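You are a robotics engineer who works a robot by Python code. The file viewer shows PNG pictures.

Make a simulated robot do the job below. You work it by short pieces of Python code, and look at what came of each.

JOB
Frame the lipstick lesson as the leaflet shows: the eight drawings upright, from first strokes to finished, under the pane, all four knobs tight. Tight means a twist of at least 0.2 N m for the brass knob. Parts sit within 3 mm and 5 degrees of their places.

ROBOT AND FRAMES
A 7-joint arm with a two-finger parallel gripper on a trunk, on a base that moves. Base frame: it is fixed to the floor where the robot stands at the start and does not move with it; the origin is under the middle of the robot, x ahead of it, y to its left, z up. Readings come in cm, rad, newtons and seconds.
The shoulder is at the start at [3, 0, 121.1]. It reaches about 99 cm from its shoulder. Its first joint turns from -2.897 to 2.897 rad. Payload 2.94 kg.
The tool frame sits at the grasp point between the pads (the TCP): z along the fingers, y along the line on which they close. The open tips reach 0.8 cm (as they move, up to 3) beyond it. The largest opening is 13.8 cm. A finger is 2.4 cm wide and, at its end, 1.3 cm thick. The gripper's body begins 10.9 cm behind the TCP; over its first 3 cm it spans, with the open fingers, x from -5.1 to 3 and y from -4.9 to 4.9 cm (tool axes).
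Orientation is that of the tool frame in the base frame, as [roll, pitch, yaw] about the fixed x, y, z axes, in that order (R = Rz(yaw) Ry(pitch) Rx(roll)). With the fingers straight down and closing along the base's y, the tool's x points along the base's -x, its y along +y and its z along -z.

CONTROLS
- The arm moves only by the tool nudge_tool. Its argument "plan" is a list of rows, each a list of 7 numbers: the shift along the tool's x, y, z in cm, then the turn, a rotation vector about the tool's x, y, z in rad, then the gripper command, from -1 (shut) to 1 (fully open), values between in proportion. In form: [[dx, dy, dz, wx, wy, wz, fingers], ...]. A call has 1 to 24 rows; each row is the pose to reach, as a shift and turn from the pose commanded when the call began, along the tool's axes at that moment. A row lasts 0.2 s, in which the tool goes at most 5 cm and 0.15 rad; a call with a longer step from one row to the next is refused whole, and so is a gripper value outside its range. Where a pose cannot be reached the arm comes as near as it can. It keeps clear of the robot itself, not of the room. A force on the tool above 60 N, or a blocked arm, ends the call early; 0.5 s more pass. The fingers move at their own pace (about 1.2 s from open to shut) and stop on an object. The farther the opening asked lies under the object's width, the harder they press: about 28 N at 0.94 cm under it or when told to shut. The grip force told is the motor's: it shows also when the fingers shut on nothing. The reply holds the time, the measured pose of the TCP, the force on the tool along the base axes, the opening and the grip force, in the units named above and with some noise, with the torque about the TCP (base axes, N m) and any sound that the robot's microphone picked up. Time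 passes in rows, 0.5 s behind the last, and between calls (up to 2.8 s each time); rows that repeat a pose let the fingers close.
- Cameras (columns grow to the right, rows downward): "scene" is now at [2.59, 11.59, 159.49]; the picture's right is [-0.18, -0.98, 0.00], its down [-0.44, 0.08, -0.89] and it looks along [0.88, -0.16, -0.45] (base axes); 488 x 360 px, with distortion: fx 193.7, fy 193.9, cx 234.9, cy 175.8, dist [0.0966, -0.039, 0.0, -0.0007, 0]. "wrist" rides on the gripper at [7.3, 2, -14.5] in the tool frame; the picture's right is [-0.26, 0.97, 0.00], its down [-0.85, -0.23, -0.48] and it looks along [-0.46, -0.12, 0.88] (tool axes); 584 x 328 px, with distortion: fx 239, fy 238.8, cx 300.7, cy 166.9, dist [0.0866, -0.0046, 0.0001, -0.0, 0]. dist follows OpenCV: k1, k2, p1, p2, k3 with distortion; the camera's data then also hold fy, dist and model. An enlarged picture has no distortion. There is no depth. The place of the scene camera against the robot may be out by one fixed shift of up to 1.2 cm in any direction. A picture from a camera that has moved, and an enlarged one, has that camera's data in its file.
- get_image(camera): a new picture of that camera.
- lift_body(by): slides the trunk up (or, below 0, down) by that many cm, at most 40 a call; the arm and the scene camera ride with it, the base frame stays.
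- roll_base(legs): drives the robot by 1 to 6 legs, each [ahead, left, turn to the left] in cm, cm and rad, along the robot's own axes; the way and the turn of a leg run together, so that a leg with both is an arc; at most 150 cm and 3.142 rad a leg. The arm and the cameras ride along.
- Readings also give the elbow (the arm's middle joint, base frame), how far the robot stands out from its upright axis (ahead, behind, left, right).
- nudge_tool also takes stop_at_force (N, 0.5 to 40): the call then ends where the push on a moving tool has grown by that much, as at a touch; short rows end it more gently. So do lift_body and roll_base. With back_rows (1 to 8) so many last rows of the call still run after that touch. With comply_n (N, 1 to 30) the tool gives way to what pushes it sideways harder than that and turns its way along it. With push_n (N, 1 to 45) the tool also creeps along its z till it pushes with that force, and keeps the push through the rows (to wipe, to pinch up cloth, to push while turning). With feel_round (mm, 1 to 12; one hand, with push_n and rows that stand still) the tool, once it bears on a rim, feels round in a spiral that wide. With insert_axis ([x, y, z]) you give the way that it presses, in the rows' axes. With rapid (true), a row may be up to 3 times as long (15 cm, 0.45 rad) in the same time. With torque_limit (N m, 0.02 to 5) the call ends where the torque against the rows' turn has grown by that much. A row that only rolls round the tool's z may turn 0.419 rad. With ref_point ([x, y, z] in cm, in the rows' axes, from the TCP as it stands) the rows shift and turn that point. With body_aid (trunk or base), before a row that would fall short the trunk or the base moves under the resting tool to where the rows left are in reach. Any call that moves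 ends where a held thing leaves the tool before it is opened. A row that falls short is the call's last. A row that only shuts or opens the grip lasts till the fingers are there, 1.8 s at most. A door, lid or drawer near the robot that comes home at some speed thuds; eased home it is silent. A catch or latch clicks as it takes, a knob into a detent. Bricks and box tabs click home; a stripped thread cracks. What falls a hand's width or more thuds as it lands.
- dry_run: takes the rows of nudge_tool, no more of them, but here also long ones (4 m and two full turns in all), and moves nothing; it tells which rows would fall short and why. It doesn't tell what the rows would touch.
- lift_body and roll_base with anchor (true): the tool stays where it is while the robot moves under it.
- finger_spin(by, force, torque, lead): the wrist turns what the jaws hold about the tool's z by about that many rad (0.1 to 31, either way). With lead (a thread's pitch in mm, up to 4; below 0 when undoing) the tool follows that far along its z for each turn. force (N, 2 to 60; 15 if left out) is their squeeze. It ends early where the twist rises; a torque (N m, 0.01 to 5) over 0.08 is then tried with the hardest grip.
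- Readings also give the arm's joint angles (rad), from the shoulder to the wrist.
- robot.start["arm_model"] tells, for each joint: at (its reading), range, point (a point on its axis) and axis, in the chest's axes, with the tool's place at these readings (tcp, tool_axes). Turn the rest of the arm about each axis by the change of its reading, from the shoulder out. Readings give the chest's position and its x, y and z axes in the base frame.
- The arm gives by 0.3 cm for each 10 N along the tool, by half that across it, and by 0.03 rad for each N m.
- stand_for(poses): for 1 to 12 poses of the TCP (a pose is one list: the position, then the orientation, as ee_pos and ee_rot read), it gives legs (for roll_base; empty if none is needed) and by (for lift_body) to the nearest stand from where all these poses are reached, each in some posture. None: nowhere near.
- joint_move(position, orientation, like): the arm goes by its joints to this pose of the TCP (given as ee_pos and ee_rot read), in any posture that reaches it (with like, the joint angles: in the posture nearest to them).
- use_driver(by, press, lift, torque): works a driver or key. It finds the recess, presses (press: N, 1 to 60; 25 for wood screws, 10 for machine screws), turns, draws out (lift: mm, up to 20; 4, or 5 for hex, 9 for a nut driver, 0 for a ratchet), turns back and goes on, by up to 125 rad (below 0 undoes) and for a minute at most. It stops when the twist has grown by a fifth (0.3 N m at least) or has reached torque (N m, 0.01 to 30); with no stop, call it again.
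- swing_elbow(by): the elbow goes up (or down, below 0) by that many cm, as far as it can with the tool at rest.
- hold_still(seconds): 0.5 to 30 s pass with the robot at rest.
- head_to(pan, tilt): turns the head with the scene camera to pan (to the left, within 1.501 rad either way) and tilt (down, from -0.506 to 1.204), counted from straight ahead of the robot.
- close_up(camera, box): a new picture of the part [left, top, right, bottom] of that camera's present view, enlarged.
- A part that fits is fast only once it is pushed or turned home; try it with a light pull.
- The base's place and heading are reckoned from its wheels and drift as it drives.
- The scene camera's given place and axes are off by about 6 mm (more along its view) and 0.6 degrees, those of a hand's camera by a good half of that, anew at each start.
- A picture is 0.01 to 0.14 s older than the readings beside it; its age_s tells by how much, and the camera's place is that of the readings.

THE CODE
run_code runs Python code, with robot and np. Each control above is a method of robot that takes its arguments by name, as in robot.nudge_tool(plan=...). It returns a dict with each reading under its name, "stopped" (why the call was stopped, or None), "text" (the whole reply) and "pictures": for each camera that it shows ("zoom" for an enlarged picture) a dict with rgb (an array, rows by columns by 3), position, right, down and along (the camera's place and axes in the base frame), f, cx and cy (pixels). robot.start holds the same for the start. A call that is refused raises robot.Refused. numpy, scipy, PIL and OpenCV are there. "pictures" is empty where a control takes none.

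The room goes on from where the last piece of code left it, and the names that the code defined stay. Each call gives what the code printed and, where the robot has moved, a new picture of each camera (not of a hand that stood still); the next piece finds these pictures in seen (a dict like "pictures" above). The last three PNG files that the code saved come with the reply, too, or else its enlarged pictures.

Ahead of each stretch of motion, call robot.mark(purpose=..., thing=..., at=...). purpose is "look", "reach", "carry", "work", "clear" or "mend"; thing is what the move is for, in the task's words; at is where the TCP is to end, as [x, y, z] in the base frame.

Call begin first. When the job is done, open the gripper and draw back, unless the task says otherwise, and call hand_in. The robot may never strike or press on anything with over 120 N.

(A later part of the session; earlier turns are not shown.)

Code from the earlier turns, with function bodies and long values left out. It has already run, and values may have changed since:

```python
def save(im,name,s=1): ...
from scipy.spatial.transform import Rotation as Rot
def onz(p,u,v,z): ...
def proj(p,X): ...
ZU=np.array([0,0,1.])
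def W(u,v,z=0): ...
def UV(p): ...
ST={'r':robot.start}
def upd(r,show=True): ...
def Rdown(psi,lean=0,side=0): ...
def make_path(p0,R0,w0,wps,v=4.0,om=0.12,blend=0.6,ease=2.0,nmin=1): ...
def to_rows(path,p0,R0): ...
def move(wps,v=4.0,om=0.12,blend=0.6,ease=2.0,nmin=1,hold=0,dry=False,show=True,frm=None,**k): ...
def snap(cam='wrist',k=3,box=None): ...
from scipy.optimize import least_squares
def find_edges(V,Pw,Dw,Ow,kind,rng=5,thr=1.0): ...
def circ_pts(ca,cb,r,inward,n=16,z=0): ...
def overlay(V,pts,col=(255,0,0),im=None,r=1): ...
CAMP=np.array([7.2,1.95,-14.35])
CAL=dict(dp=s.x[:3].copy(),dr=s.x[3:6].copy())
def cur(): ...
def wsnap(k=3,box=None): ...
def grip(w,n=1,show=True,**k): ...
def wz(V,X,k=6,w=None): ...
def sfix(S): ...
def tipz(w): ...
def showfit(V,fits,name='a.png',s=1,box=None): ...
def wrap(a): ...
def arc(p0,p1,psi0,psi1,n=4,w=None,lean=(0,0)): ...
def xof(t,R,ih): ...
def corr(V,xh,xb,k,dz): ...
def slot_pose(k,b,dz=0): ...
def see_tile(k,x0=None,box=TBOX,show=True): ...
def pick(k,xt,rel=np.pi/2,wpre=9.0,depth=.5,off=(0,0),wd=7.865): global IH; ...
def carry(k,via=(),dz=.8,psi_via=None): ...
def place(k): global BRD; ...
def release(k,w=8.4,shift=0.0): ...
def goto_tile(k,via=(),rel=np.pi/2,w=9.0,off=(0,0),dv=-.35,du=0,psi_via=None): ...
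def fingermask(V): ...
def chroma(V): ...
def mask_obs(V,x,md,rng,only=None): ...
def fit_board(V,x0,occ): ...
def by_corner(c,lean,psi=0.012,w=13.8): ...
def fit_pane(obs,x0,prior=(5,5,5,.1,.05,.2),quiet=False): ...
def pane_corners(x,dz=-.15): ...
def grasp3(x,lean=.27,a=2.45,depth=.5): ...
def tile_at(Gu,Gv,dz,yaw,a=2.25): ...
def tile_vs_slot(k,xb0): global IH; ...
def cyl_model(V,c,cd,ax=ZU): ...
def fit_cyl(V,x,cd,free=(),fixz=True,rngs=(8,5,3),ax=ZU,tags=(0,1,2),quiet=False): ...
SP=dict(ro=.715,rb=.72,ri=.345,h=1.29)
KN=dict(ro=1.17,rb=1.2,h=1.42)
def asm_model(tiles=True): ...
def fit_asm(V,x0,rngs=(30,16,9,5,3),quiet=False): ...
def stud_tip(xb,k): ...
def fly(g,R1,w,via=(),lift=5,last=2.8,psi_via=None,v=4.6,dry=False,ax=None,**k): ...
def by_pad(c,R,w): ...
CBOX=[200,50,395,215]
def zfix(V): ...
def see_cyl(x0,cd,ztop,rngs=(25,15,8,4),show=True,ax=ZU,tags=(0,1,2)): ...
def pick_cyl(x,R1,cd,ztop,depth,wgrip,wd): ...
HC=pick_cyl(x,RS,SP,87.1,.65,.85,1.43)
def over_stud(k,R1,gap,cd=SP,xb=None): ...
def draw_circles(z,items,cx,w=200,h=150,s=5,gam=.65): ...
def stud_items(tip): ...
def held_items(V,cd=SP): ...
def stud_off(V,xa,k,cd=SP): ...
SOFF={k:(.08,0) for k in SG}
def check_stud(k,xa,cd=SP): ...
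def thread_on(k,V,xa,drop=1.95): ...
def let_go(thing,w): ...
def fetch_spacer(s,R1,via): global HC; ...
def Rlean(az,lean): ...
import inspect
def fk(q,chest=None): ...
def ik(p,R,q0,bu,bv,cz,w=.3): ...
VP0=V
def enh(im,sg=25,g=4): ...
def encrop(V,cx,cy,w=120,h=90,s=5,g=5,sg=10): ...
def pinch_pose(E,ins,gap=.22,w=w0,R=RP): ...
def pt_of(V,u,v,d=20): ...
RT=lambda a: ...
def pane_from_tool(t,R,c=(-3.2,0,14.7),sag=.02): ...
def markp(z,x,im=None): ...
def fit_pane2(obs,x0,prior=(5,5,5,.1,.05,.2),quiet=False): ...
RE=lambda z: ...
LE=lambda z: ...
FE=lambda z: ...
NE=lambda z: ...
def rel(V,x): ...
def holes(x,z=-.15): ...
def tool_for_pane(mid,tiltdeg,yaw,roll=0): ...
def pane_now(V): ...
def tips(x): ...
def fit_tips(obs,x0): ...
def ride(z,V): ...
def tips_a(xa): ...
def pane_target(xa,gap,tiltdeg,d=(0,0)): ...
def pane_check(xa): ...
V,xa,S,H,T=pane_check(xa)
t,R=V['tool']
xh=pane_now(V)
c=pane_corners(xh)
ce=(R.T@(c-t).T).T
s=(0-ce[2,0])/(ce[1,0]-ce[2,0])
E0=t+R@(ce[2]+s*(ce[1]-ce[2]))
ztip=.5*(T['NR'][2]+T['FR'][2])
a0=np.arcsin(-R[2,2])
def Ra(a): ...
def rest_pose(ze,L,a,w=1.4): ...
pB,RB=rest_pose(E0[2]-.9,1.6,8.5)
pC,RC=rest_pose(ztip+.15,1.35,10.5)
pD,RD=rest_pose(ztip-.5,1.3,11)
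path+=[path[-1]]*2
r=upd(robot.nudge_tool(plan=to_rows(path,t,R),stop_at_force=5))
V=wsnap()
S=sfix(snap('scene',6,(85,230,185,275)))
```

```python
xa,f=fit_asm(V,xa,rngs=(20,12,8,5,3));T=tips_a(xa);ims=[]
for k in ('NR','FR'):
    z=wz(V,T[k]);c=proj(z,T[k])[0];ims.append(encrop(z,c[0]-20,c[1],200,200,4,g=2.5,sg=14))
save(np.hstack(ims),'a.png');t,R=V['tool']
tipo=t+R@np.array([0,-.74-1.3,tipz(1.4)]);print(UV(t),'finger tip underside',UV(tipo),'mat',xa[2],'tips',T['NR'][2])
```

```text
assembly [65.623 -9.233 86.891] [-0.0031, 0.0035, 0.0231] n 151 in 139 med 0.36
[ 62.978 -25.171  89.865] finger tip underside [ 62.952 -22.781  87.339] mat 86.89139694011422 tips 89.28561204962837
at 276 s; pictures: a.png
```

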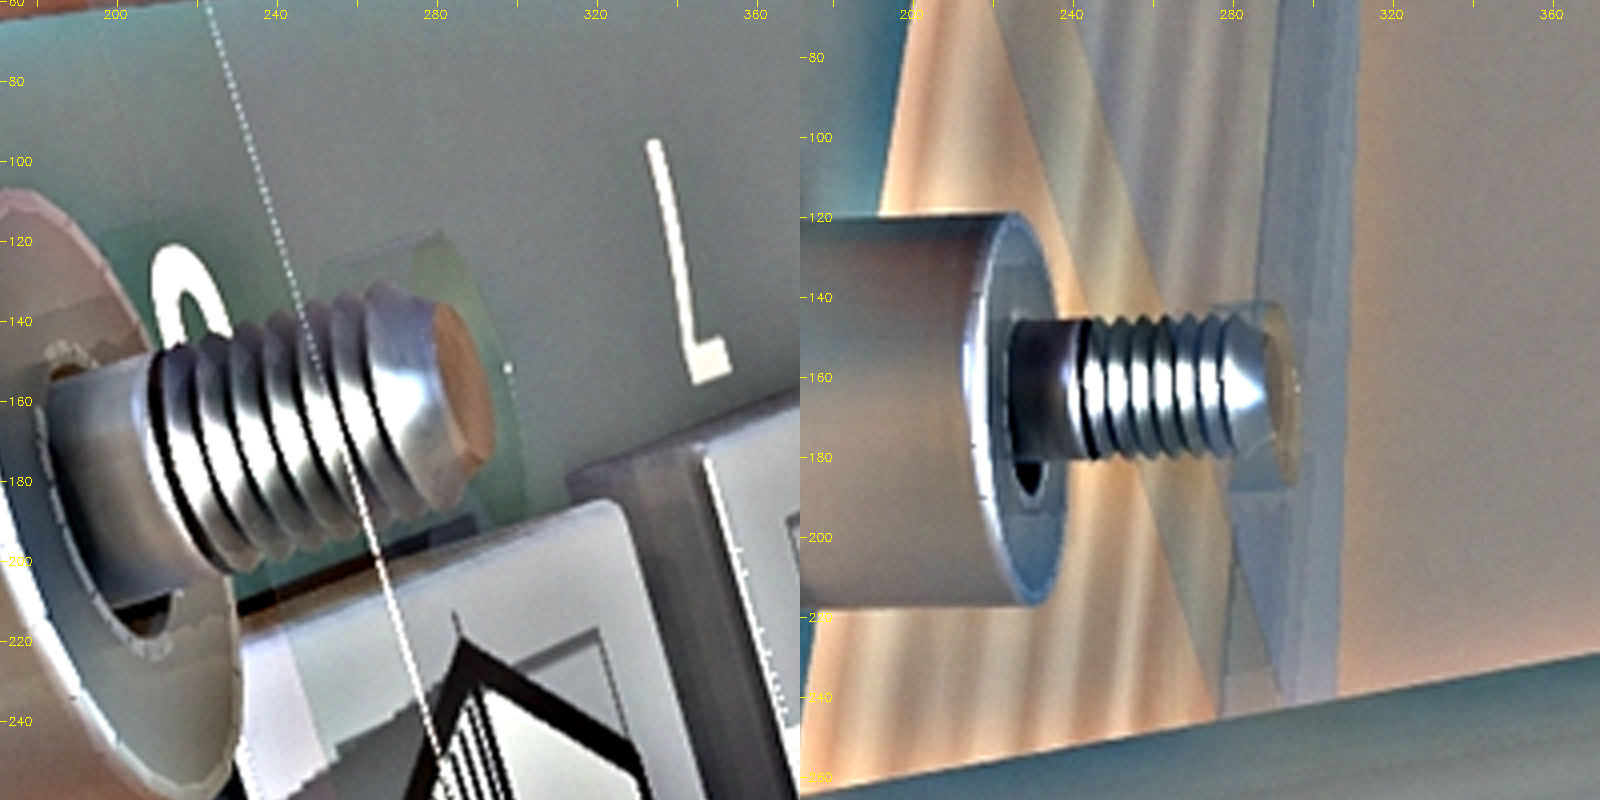

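```python
t,R=cur()
robot.mark(purpose='clear',thing='pane',at=(t+W(0,-3.2,0)).tolist())
r=move([(t+W(0,-.6,-.3),R,None,.3),(t+W(0,-1.6,-.55),R,None,.4),(t+W(0,-3.2,-.1),R,None,.8)],ease=1,blend=.4,stop_at_force=5)
V=wsnap();xa,f=fit_asm(V,xa,rngs=(20,12,8,5,3));T=tips_a(xa);ims=[]
for k in ('NR','FR','NL'):
    z=wz(V,T[k]);c=proj(z,T[k])[0];w=200 if k!='NL' else 100;ims.append(encrop(z,c[0]-(50 if k!='NL' else 25),c[1]+5,w,w,600//w,g=2.5,sg=14))
save(np.hstack(ims),'a.png')
print(KN,SP,CBOX);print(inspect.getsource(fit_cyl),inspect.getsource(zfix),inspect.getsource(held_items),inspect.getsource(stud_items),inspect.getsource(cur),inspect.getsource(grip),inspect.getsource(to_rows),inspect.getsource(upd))
```

```text
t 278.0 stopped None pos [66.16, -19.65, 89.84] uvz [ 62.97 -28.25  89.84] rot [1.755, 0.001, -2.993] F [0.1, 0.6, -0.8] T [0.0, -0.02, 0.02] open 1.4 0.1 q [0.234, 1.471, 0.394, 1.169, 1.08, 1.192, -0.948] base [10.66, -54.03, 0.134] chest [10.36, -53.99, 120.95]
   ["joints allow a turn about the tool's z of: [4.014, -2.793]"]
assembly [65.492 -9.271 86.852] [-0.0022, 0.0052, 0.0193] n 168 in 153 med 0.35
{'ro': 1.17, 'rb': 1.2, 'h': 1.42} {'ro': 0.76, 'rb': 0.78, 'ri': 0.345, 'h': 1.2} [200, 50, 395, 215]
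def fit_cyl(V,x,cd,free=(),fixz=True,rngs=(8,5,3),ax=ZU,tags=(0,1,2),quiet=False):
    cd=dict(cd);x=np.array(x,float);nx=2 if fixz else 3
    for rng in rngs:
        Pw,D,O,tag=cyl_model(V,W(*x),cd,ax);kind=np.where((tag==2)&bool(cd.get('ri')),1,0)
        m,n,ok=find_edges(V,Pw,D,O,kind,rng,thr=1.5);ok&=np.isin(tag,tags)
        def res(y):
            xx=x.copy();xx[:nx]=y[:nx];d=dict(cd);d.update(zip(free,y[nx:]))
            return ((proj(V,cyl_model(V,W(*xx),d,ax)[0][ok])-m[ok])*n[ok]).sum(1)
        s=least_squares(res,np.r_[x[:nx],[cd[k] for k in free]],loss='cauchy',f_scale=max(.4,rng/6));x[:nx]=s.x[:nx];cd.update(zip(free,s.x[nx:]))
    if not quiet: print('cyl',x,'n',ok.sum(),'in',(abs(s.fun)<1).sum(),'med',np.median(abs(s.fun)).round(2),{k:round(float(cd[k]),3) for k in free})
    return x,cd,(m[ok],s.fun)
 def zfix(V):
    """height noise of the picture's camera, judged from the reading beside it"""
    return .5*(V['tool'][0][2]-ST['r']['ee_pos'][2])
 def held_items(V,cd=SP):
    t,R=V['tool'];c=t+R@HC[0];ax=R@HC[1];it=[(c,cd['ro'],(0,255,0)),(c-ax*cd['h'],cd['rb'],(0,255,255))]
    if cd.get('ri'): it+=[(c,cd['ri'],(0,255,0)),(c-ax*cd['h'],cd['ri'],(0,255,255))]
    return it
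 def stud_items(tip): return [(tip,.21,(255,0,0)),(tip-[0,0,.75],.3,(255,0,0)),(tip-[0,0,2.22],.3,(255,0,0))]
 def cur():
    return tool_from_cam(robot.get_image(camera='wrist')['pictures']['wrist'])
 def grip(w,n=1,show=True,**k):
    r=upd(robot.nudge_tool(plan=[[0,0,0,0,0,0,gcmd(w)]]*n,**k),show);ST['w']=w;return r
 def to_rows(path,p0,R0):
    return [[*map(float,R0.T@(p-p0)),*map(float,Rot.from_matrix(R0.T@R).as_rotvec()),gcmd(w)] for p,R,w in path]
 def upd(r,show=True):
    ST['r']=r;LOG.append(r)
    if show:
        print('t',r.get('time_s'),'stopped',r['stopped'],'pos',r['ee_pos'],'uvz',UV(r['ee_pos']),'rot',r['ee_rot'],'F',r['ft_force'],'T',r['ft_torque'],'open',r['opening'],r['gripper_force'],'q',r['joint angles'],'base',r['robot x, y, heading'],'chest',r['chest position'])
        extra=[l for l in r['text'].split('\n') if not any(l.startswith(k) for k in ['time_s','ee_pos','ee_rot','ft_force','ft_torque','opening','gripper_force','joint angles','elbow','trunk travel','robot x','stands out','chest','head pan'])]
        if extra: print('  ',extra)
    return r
at 278 s; pictures: scene, wrist, a.png
```

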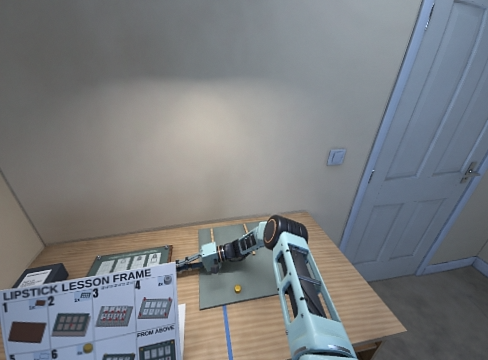

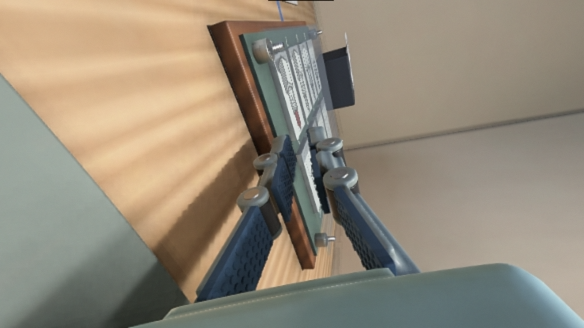

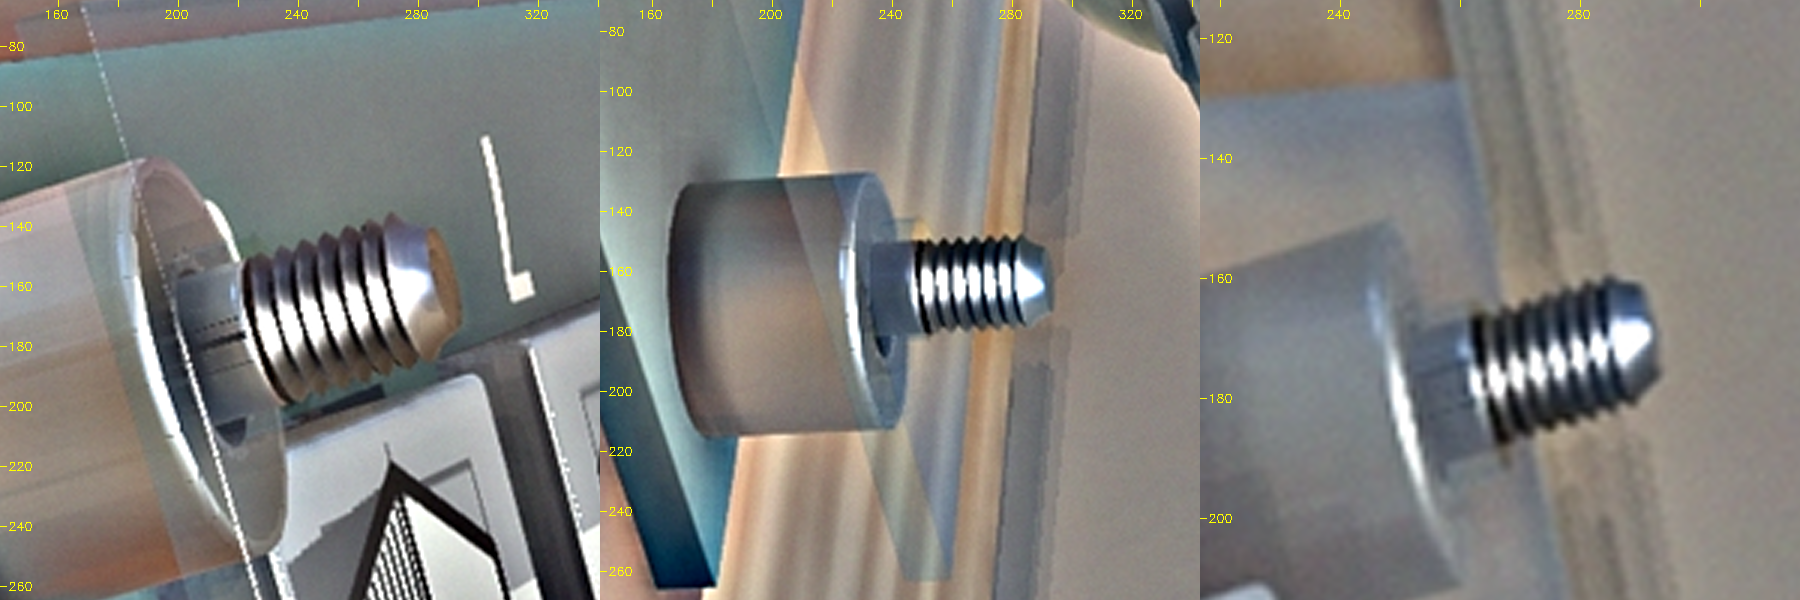

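```python
BRD2=xa.copy()
print('K3',UV(onz(VP0,278,884,87.35)),'K4',UV(onz(VP0,371,944,87.35)))
K2=np.array([56.65,-78.15,87.35]);RK=Rdown(1.2)
g=by_pad(W(*K2)+[0,0,1.5],RK,4.2);t,R=cur()
def slerpR(R0,R1,s): return Rot.from_rotvec(Rot.from_matrix(R1@R0.T).as_rotvec()*s).as_matrix()@R0
wp=[(t+W(0,-3,2.5),slerpR(R,RK,.05),None,2.2),(W(61,-45,97),slerpR(R,RK,.4),2.6),(g+W(.5,4,4),slerpR(R,RK,.93),4.2),(g,RK,4.2,1.6)]
rr=move(wp,v=4.6,om=.145,dry=True)
# where the wrist goes
q=np.array(ST['r']['joint angles'])
for p_,R_,w_ in make_path(t,R,1.4,wp,4.6,.145)[::2]:
    q,e,P=ik(p_,R_,q,3.4,-55,121,w=.1);print(UV(p_),q,round(e,2),P[5])
```

```text
K3 [ 79.25  -79.459  87.35 ] K4 [ 84.379 -79.212  87.35 ]
18 rows; every row is in reach
[ 62.801 -28.83   90.071] [ 0.241  1.452  0.388  1.191  1.073  1.191 -0.952] 0.0 [ 63.362 -55.511  95.328]
[ 62.648 -32.317  92.422] [ 0.263  1.354  0.341  1.221  1.001  1.232 -0.94 ] 0.0 [ 64.464 -58.474  99.656]
[ 61.86  -38.508  94.718] [ 0.257  1.206  0.24   1.224  0.823  1.294 -0.964] 0.0 [ 66.362 -62.173 107.35 ]
[ 60.97  -45.229  96.67 ] [ 0.251  1.076  0.153  1.235  0.646  1.331 -1.042] 0.0 [ 66.918 -65.024 114.351]
[ 59.814 -53.982  96.597] [ 0.269  0.987  0.07   1.27   0.466  1.304 -1.199] 0.0 [ 65.846 -68.853 118.559]
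[ 58.613 -63.07   96.19 ] [ 0.295  0.901 -0.     1.351  0.303  1.188 -1.382] 0.0 [ 63.362 -72.376 121.304]
[ 57.45  -71.881  95.708] [ 0.329  0.819 -0.056  1.473  0.161  0.981 -1.564] 0.0 [ 59.655 -75.443 122.583]
[ 56.93  -75.907  93.933] [ 0.357  0.821 -0.073  1.523  0.113  0.85  -1.646] 0.0 [ 57.789 -77.2   121.088]
[ 56.685 -77.872  91.972] [ 0.373  0.844 -0.079  1.548  0.092  0.76  -1.688] 0.0 [ 56.793 -78.031 119.171]
at 278 s; pictures: scene, wrist
```

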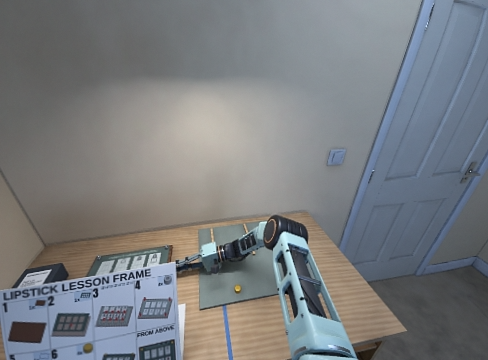

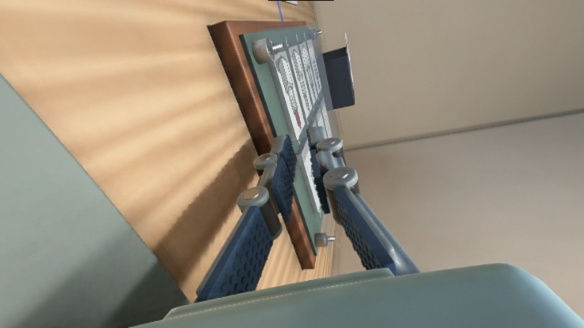

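```python
robot.mark(purpose='reach',thing='brass knob',at=by_pad(W(*K2)-[0,0,1.05],RK,2.4).tolist())
r=move(wp,v=4.6,om=.145)
KBOX=[185,30,410,225]
V=wsnap(k=4,box=KBOX);x,cd,f=fit_cyl(V,[K2[0],K2[1],87.35+zfix(V)],KN,rngs=(30,18,9,5),tags=(0,1));showfit(V,[f])
```

```text
t 281.9 stopped None pos [66.61, -69.83, 91.74] uvz [ 56.762 -78.046  91.74 ] rot [3.141, -0.001, -1.806] F [0.4, 0.1, 0.0] T [0.01, 0.0, -0.02] open 4.11 0.1 q [0.382, 0.852, -0.066, 1.539, 0.072, 0.756, -1.679] base [10.66, -54.03, 0.134] chest [10.24, -54.0, 120.99]
   ["joints allow a turn about the tool's z of: [5.411, -2.094]"]
cyl [ 56.856 -77.989  87.405] n 28 in 15 med 0.98 {}
at 282 s; pictures: scene, wrist, a.png
```

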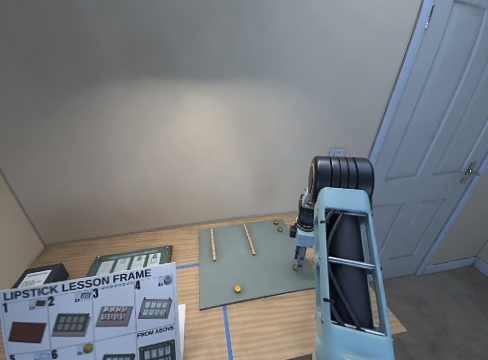

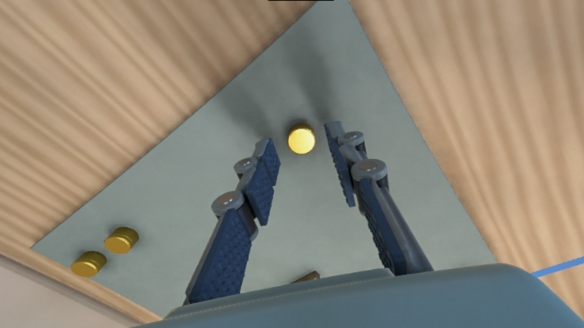

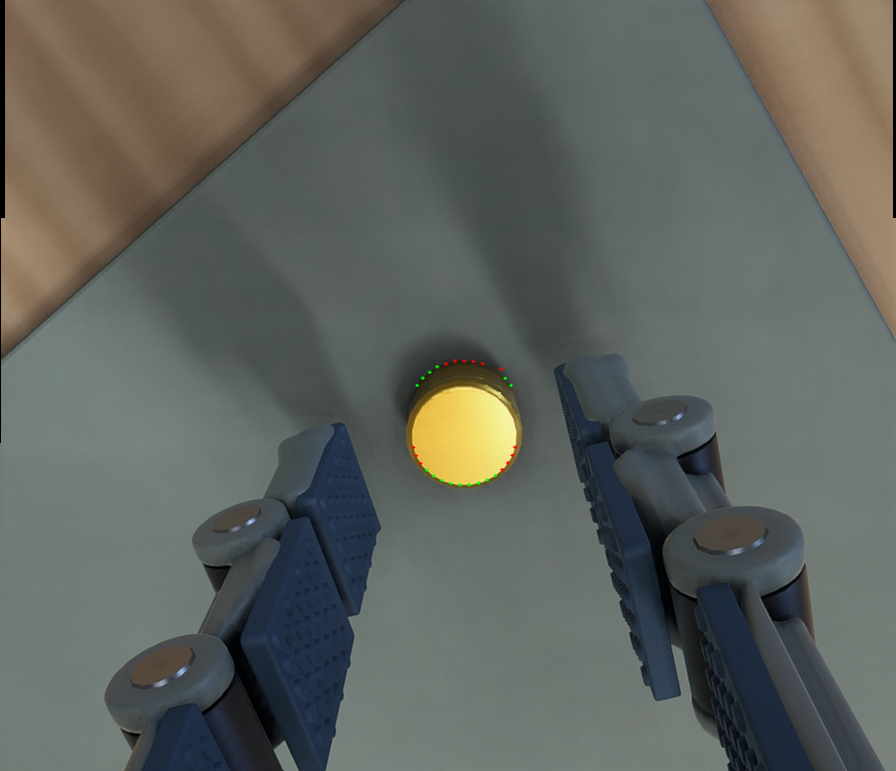

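```python
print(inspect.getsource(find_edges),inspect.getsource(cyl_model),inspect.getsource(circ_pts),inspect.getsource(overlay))
z=wz(V,W(*x));X=W(*x)
save(draw_circles(z,[(X,1.09,(255,0,0)),(X-[0,0,.12],1.2,(0,255,0)),(X-[0,0,1.42],1.2,(0,255,255))],X-[0,0,.4],240,240,4,gam=.7),'a.png')
```

```text
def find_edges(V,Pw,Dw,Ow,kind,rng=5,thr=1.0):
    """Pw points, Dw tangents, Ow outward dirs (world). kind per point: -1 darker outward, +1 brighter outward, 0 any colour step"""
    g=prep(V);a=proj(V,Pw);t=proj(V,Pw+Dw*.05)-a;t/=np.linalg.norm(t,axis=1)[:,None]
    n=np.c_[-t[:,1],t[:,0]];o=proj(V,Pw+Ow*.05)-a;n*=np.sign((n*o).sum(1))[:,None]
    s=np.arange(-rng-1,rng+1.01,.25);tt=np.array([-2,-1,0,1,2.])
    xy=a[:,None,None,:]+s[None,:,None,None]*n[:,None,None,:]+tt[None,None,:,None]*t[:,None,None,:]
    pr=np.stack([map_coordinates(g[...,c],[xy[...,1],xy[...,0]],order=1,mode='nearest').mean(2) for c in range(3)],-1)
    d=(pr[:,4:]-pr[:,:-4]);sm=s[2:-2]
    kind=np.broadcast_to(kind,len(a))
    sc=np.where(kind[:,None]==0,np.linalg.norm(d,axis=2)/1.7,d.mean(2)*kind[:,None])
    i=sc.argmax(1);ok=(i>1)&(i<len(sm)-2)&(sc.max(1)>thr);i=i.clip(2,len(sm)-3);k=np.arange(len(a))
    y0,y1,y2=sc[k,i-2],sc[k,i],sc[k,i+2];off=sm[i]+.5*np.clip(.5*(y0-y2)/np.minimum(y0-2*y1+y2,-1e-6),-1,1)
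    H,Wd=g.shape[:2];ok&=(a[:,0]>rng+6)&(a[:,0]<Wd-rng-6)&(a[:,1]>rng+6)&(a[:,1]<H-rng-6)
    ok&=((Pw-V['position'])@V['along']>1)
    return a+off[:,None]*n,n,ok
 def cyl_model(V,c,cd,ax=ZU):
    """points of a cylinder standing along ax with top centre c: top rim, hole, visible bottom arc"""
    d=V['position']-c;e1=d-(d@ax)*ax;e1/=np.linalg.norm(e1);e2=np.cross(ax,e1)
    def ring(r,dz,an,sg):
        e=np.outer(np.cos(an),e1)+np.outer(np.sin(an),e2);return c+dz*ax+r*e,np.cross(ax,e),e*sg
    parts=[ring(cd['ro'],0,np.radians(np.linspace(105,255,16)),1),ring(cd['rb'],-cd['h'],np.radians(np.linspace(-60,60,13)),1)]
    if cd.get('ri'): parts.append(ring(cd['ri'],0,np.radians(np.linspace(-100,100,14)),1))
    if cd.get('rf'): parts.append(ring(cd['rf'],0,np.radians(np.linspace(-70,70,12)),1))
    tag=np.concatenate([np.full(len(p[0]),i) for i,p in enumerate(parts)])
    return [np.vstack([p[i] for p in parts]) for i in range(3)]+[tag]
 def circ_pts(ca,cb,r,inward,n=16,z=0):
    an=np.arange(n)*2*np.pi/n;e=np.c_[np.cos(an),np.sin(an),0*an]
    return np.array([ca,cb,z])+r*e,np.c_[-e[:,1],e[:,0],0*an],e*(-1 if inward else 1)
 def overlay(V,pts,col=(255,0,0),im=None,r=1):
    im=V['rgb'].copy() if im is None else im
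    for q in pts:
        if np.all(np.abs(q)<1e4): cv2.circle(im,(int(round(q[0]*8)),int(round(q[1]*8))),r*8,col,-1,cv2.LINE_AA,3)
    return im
at 282 s; pictures: a.png
```

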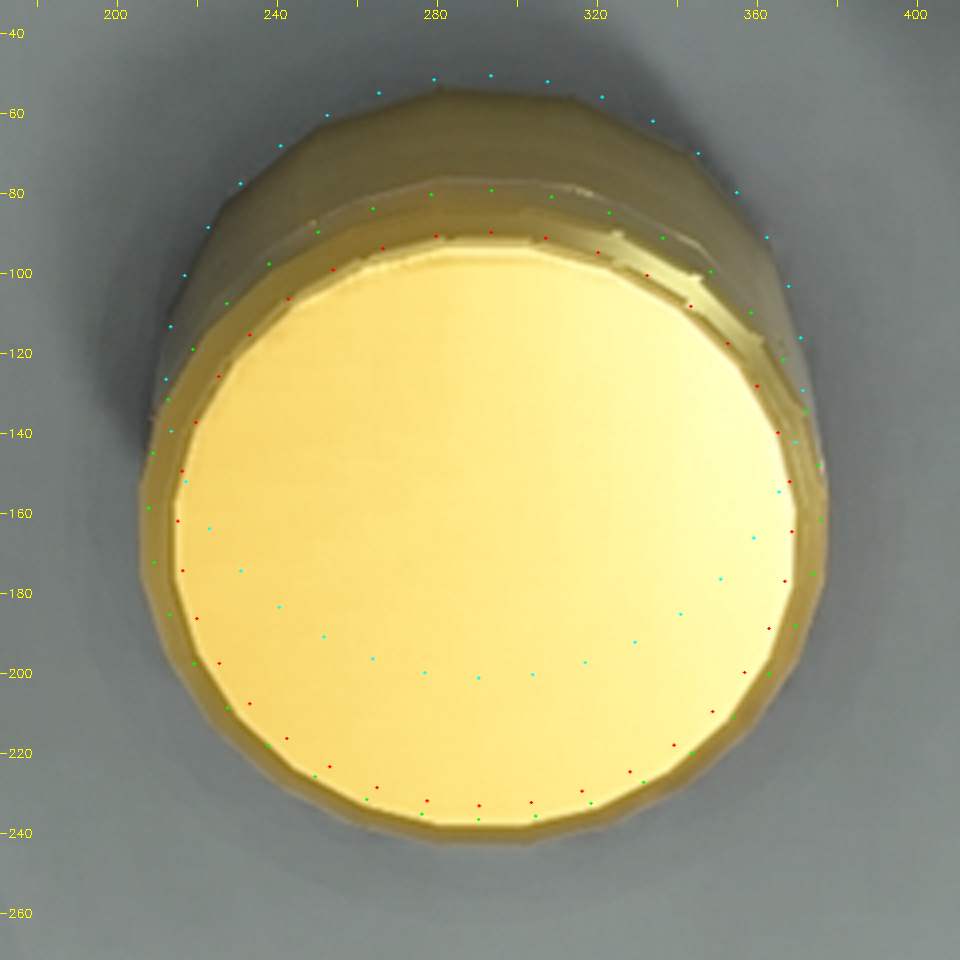

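```python
KD=dict(r=1.215,dz=.08,rb=1.2,h=1.42)
def yellow(V):
    a=V['rgb'].astype(np.float32);y=((a[...,0]+a[...,1])/2-a[...,2])/(a.mean(2)+25)*200+60
    d={k:V[k] for k in ('position','right','down','along','f','cx','cy')};d['rgb']=np.repeat(np.clip(y,0,255)[...,None],3,2).astype(np.uint8);return d
def knob_model(V,c,kd,ax=ZU):
    d=V['position']-c;e1=d-(d@ax)*ax;e1/=np.linalg.norm(e1);e2=np.cross(ax,e1)
    def ring(r,dz,an):
        e=np.outer(np.cos(an),e1)+np.outer(np.sin(an),e2);return c+dz*ax+r*e,np.cross(ax,e),e
    parts=[ring(kd['r'],-kd['dz'],np.radians(np.linspace(95,265,30))),ring(kd['rb'],-kd['h'],np.radians(np.linspace(-65,65,18)))]
    return [np.vstack([p[i] for p in parts]) for i in range(3)]+[np.r_[np.zeros(30),np.ones(18)]]
def fit_knob(V,x,free=(),rngs=(20,10,5),ax=ZU,freez=False,top_only=False):
    kd=dict(KD);x=np.array(x,float);Y=yellow(V);nx=3 if freez else 2
    for rng in rngs:
        Pw,D,O,tag=knob_model(V,W(*x),kd,ax);m,n,ok=find_edges(Y,Pw,D,O,-1,rng,thr=3)
        if top_only: ok&=tag==0
        def res(y):
            xx=x.copy();xx[:nx]=y[:nx];d=dict(kd);d.update(zip(free,y[nx:]))
            return ((proj(V,knob_model(V,W(*xx),d,ax)[0][ok])-m[ok])*n[ok]).sum(1)
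        s=least_squares(res,np.r_[x[:nx],[kd[k] for k in free]],loss='cauchy',f_scale=max(1,rng/5));x[:nx]=s.x[:nx];kd.update(zip(free,s.x[nx:]))
    nin=(abs(s.fun)<1.5).sum();print('knob',x,'n',ok.sum(),'in',nin,'med',np.median(abs(s.fun)).round(2),{k:round(float(kd[k]),3) for k in free})
    return x,nin,(m[ok],s.fun/1.5)
x,n,f=fit_knob(z,x,free=('r','h','rb'))
x,n,f=fit_knob(V,x,free=('r','h'))
t,R=V['tool'];print(R.T@(W(*x)-t))
def see_knob(x0,ztop,rngs=(25,12,6),show=True,ax=ZU):
    V=wsnap(k=4,box=KBOX);x,n,f=fit_knob(V,[x0[0],x0[1],ztop+zfix(V)],rngs=rngs,ax=ax)
    if show: showfit(V,[f])
    t,R=V['tool'];return V,x,R.T@(W(*x)-t),n
g=by_pad(W(*x)-[0,0,1.05],RK,2.4)
r=move([(g+[0,0,1.2],RK,None,1.1),(g,None,None,.7)],ease=1,blend=.3,stop_at_force=4,frm=V['tool'])
V,x,ih,n=see_knob(x,87.35);print(ih)
fit_knob(V,x,free=('r','h'));
```

```text
knob [ 56.891 -77.953  87.405] n 48 in 48 med 0.22 {'r': 1.227, 'h': 1.36, 'rb': 1.216}
knob [ 56.884 -77.962  87.405] n 48 in 48 med 0.15 {'r': 1.225, 'h': 1.394}
[-0.281 -0.073  4.445]
t 283.5 stopped None pos [66.65, -69.54, 89.19] uvz [ 56.84  -77.764  89.19 ] rot [3.141, -0.001, -1.808] F [0.6, -1.2, -0.5] T [0.02, -0.01, 0.01] open 4.11 0.0 q [0.365, 0.908, -0.086, 1.529, 0.101, 0.712, -1.693] base [10.65, -54.03, 0.134] chest [10.25, -54.08, 121.23]
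   ["joints allow a turn about the tool's z of: [5.411, -2.094]"]
knob [ 56.941 -77.951  87.309] n 48 in 48 med 0.24 {}
[ 0.002 -0.003  1.799]
knob [ 56.936 -77.957  87.309] n 48 in 48 med 0.16 {'r': 1.216, 'h': 1.376}
at 284 s; pictures: scene, wrist, a.png
```

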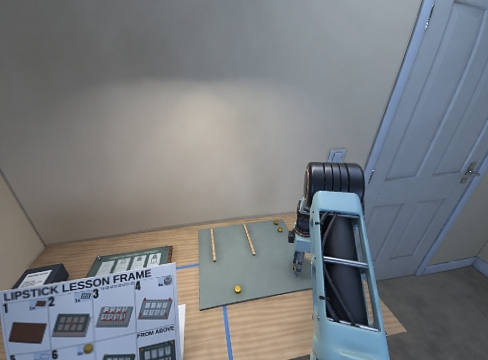

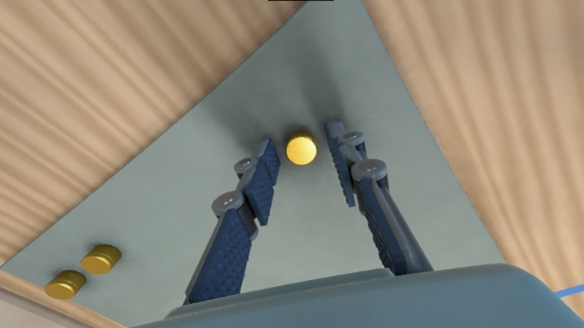

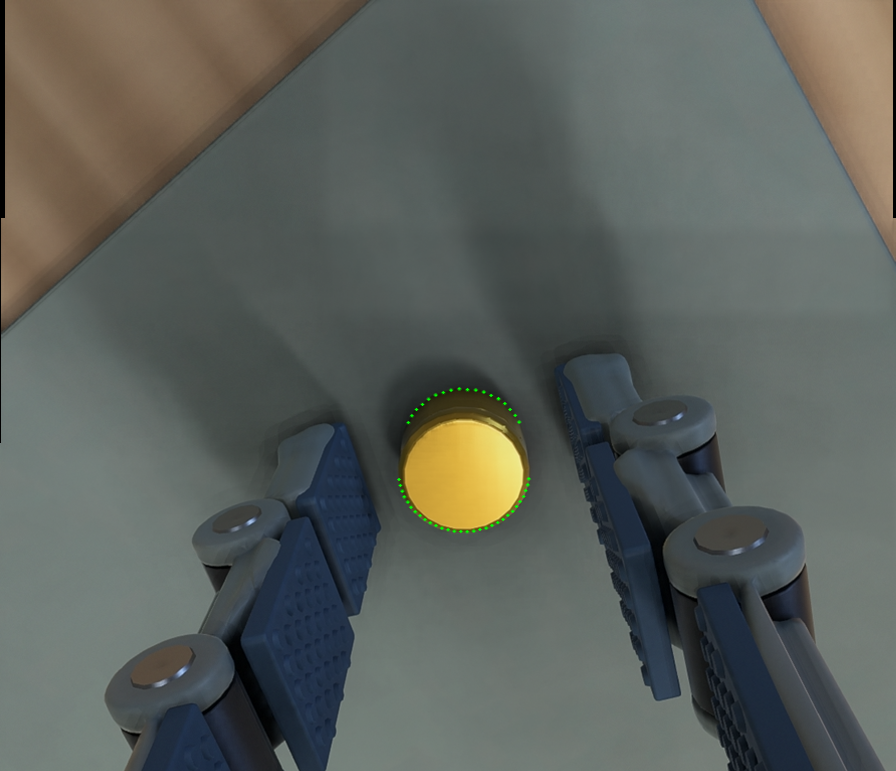

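```python
KD.update(r=1.218,h=1.39,rb=1.205)
def grip_knob(x,ih,wg=1.75):
    global HC
    r=grip(wg,show=False);print('opening',r['opening'],r['gripper_force'])
    V,x,ih2,n=see_knob(x,87.35,rngs=(10,5));c=CAMP+CAL['dp'];zz=.5*(ih[2]+ih2[2]);ih2=c+(ih2-c)*(zz-c[2])/(ih2[2]-c[2]);print('held',ih2)
    HC=(ih2,V['tool'][1].T@ZU);return r['gripper_force']>6 and n>20
ok=grip_knob(x,ih)
if ok:
    RS=Rdown(2.4);tipNR=tips_a(BRD2)['NR'];print(UV(tipNR))
    g=tipNR+[0,0,2.4+KD['h']]-RS@HC[0]
    robot.mark(purpose='carry',thing='brass knob',at=(g-[0,0,2.5]).tolist())
    rr=fly(g,RS,None,lift=6.5,last=1.8,dry=True)
    if 'every row' in rr['text']:
        r=fly(g,RS,None,lift=6.5,last=1.8);print(r['elbow'])
        V=wsnap();xa,f=fit_asm(V,BRD2,rngs=(30,16,9,5,3));showfit(V,[f])
```

```text
opening 2.47 16.4
knob [ 56.91  -77.943  87.31 ] n 48 in 46 med 0.36 {}
held [0.008 0.038 1.795]
[ 55.808 -23.026  89.252]
18 rows; every row is in reach
t 288.7 stopped None pos [58.28, -15.33, 95.11] uvz [ 55.732 -22.923  95.11 ] rot [-3.137, 0.001, -0.611] F [-0.2, 0.1, -0.3] T [-0.03, -0.01, 0.0] open 2.47 16.7 q [-0.442, 0.878, 0.206, 1.391, -0.202, 0.888, -1.696] base [10.65, -54.03, 0.134] chest [10.26, -54.02, 121.17]
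   ["joints allow a turn about the tool's z of: [5.411, -1.745]"]
[37.99, -37.03, 141.67]
assembly [65.916 -9.075 87.095] [0.0001, -0.0007, 0.0069] n 264 in 258 med 0.21
at 289 s; pictures: scene, wrist, a.png
```

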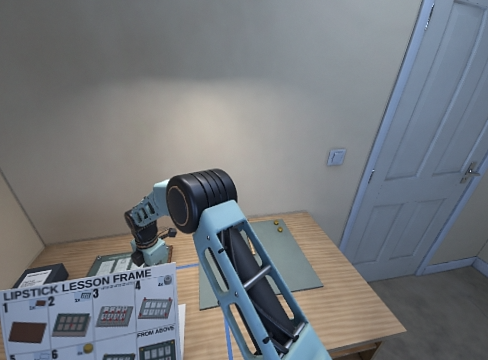

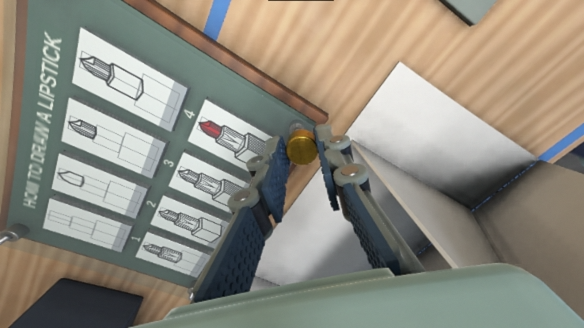

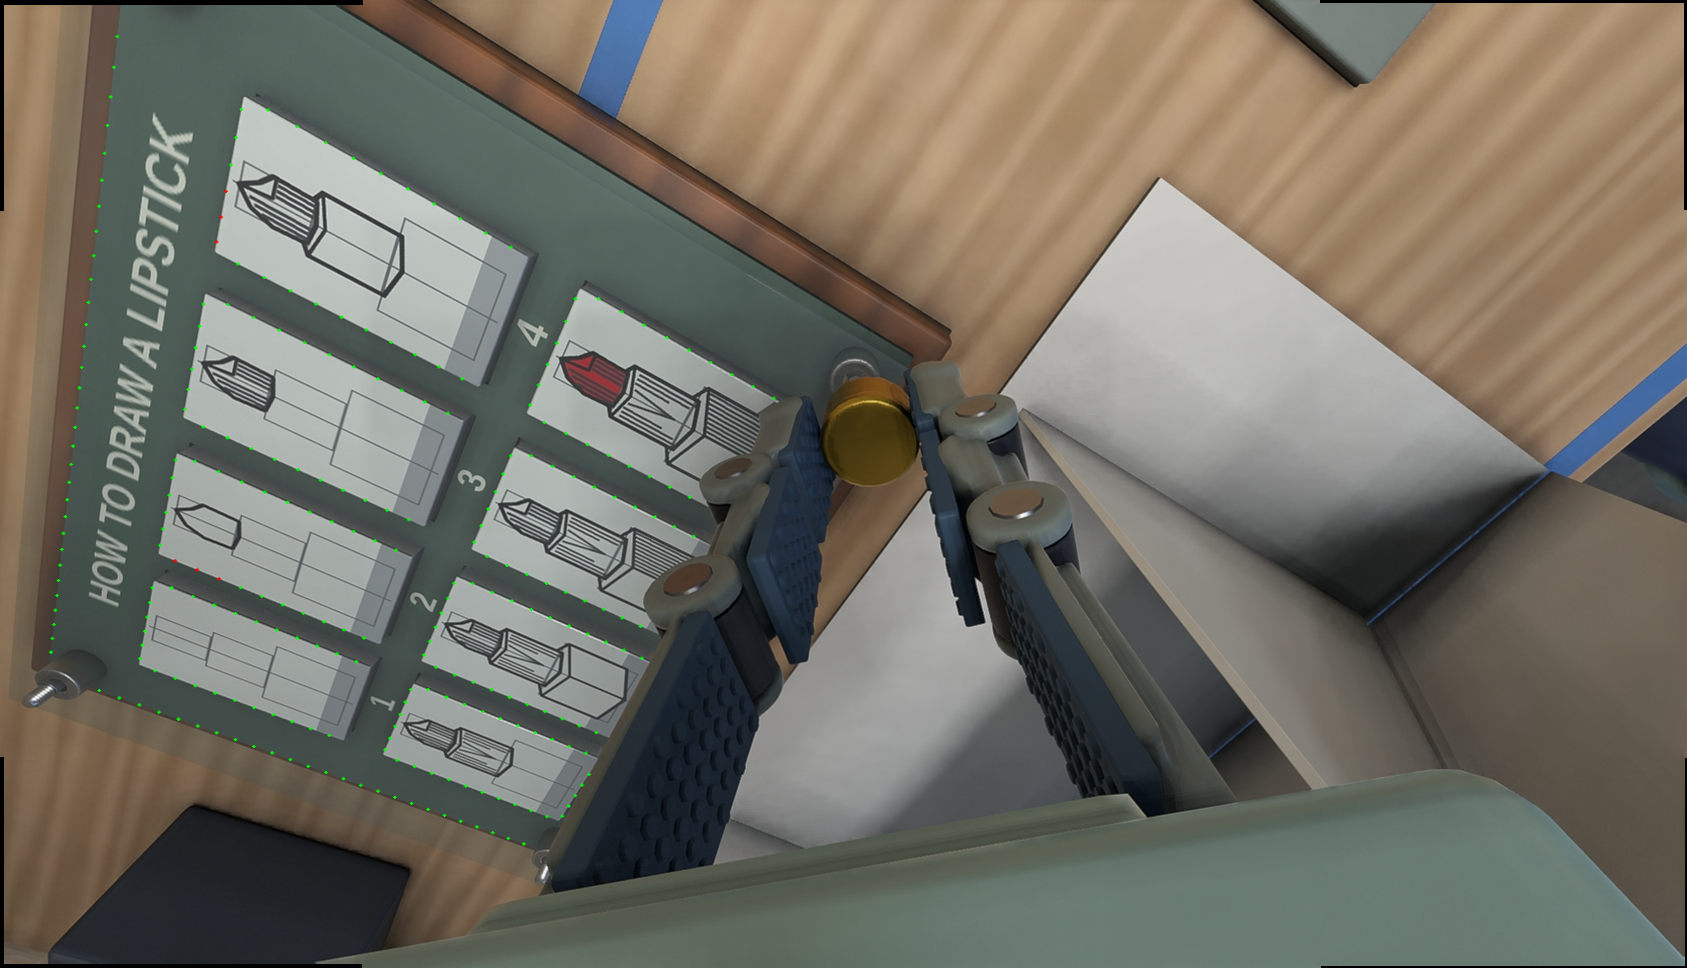

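```python
def knob_items(V):
    t,R=V['tool'];c=t+R@HC[0];ax=R@HC[1];return [(c-ax*.08,KD['r'],(0,255,0)),(c-ax*KD['h'],KD['rb'],(0,255,255))]
def stud_items2(tip): return [(tip,.21,(255,0,0)),(tip-[0,0,.72],.3,(255,0,0)),(tip-[0,0,.72],.365,(255,255,0)),(tip-[0,0,1.02],.76,(255,0,255))]
def check_knob(k,xa,rngs=(20,9,5,3),V=None):
    if V is None: V=wsnap();xa,f=fit_asm(V,xa,rngs=rngs)
    off=stud_off(V,xa,k,KD);print('offset',off,'in tool',V['tool'][1].T@W(*off),'tilt',UV(V['tool'][1][:,2]))
    tip=stud_tip(xa,k);z=wz(V,tip+[0,0,.5]);save(draw_circles(z,stud_items2(tip)+knob_items(V),tip+[0,0,.6],240,260,4),'a.png')
    return V,xa,off,z
V,xa,off,z=check_knob('NR',xa,V=V);print(SOFF,proj(z,stud_tip(xa,'NR')-[0,0,.72]))
```

```text
offset [-0.268 -0.371  2.566] in tool [ 0.056  0.437 -2.569] tilt [ 0.005  0.005 -1.   ]
{'NR': (0.08, -0.06), 'NL': (0.08, 0), 'FL': (0.13, -0.025), 'FR': (0.08, -0.03)} [[293.601 134.485]]
at 289 s; pictures: a.png
```

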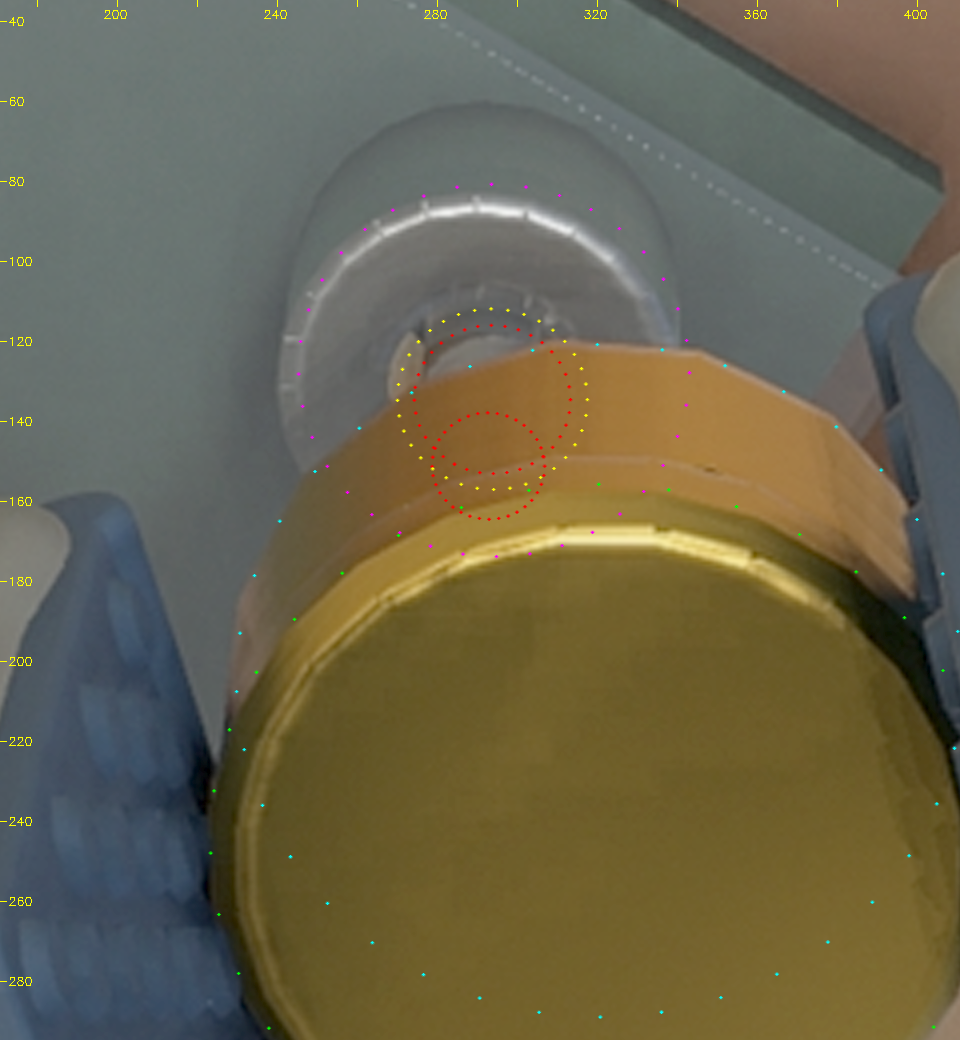

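```python
SOFF['NR']=(.06,-.045)
def upright(V,xa):
    t,R=V['tool'];a=R[:,2];b=-ZU;return Rot.from_rotvec(np.cross(a,b)).as_matrix()@R
def knob_down(k,V,xa,gap,speed=.9,**kw):
    R1=upright(V,xa);g=stud_tip(xa,k)+[0,0,gap+KD['h']]-R1@HC[0];t=V['tool'][0]
    mid=g+[0,0,(t[2]-g[2])*.45]
    return move([(mid,R1,None,speed),(g,R1,None,speed*.7)],ease=1,blend=.3,frm=V['tool'],**kw)
r=knob_down('NR',V,xa,.35,stop_at_force=4)
V,xa,off,z=check_knob('NR',xa)
```

```text
t 290.2 stopped None pos [58.56, -14.87, 92.83] uvz [ 56.071 -22.504  92.83 ] rot [3.138, 0.0, -0.611] F [0.3, -0.1, -1.1] T [0.0, -0.02, 0.01] open 2.47 17.0 q [-0.454, 0.935, 0.199, 1.351, -0.213, 0.878, -1.688] base [10.65, -54.03, 0.134] chest [10.28, -54.04, 121.17]
   ["joints allow a turn about the tool's z of: [5.411, -1.745]"]
assembly [65.892 -9.128 87.084] [-0.0001, -0.0001, 0.0068] n 242 in 228 med 0.25
offset [0.115 0.032 0.305] in tool [ 0.063 -0.101 -0.305] tilt [-0.    -0.003 -1.   ]
at 290 s; pictures: scene, wrist, a.png
```

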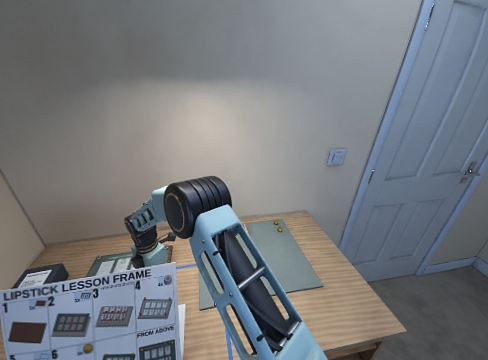

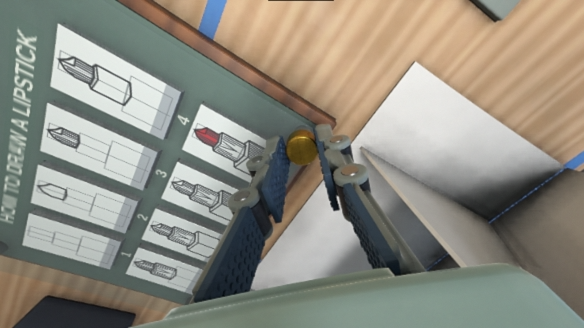

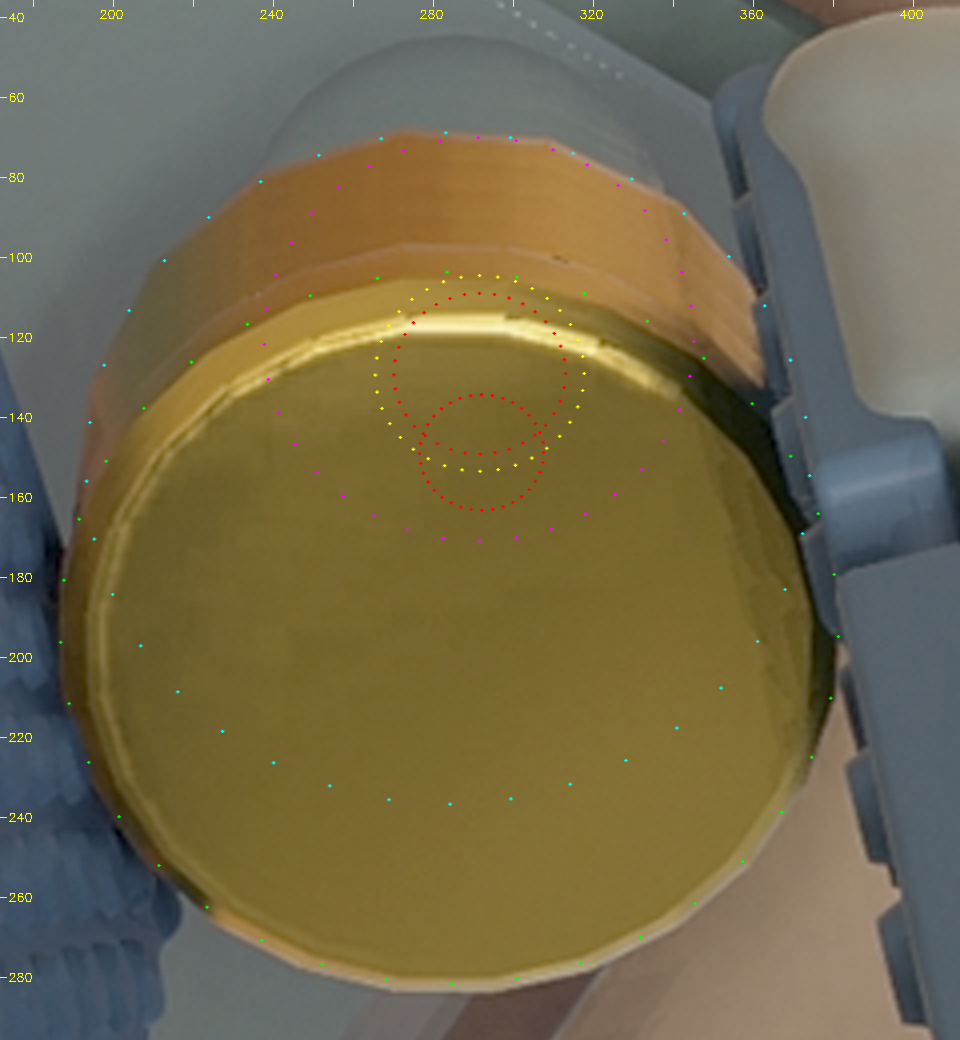

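```python
def knob_touch(k,V,xa,depth=.6,F=3):
    R1=upright(V,xa);g=stud_tip(xa,k)+[0,0,KD['h']]-R1@HC[0]
    return move([(g+[0,0,.1],R1,None,.15),(g-[0,0,depth],R1,None,.12)],ease=1,blend=.2,frm=V['tool'],stop_at_force=F)
r=knob_touch('NR',V,xa)
V,xa,off,z=check_knob('NR',xa)
```

```text
t 292.2 stopped stopped in row 7: the force on the tool changed by as much as was asked; the commanded pose now lies on the row's line, as far along as the tool got pos [58.44, -14.97, 92.28] uvz [ 55.939 -22.587  92.28 ] rot [3.14, -0.001, -0.609] F [2.2, 0.8, -1.7] T [0.02, -0.05, 0.0] open 2.47 16.4 q [-0.456, 0.939, 0.199, 1.361, -0.216, 0.862, -1.682] base [10.66, -54.03, 0.134] chest [10.31, -54.02, 121.17]
   ["joints allow a turn about the tool's z of: [5.411, -1.745]", "stopped in row 7: the force on the tool changed by as much as was asked; the commanded pose now lies on the row's line, as far along as the tool got"]
assembly [65.865 -9.066 87.189] [-0.0004, -0.0022, 0.0061] n 228 in 219 med 0.3
offset [ 0.018  0.01  -0.289] in tool [ 0.006 -0.019  0.289] tilt [ 0.003 -0.002 -1.   ]
at 292 s; pictures: scene, wrist, a.png
```

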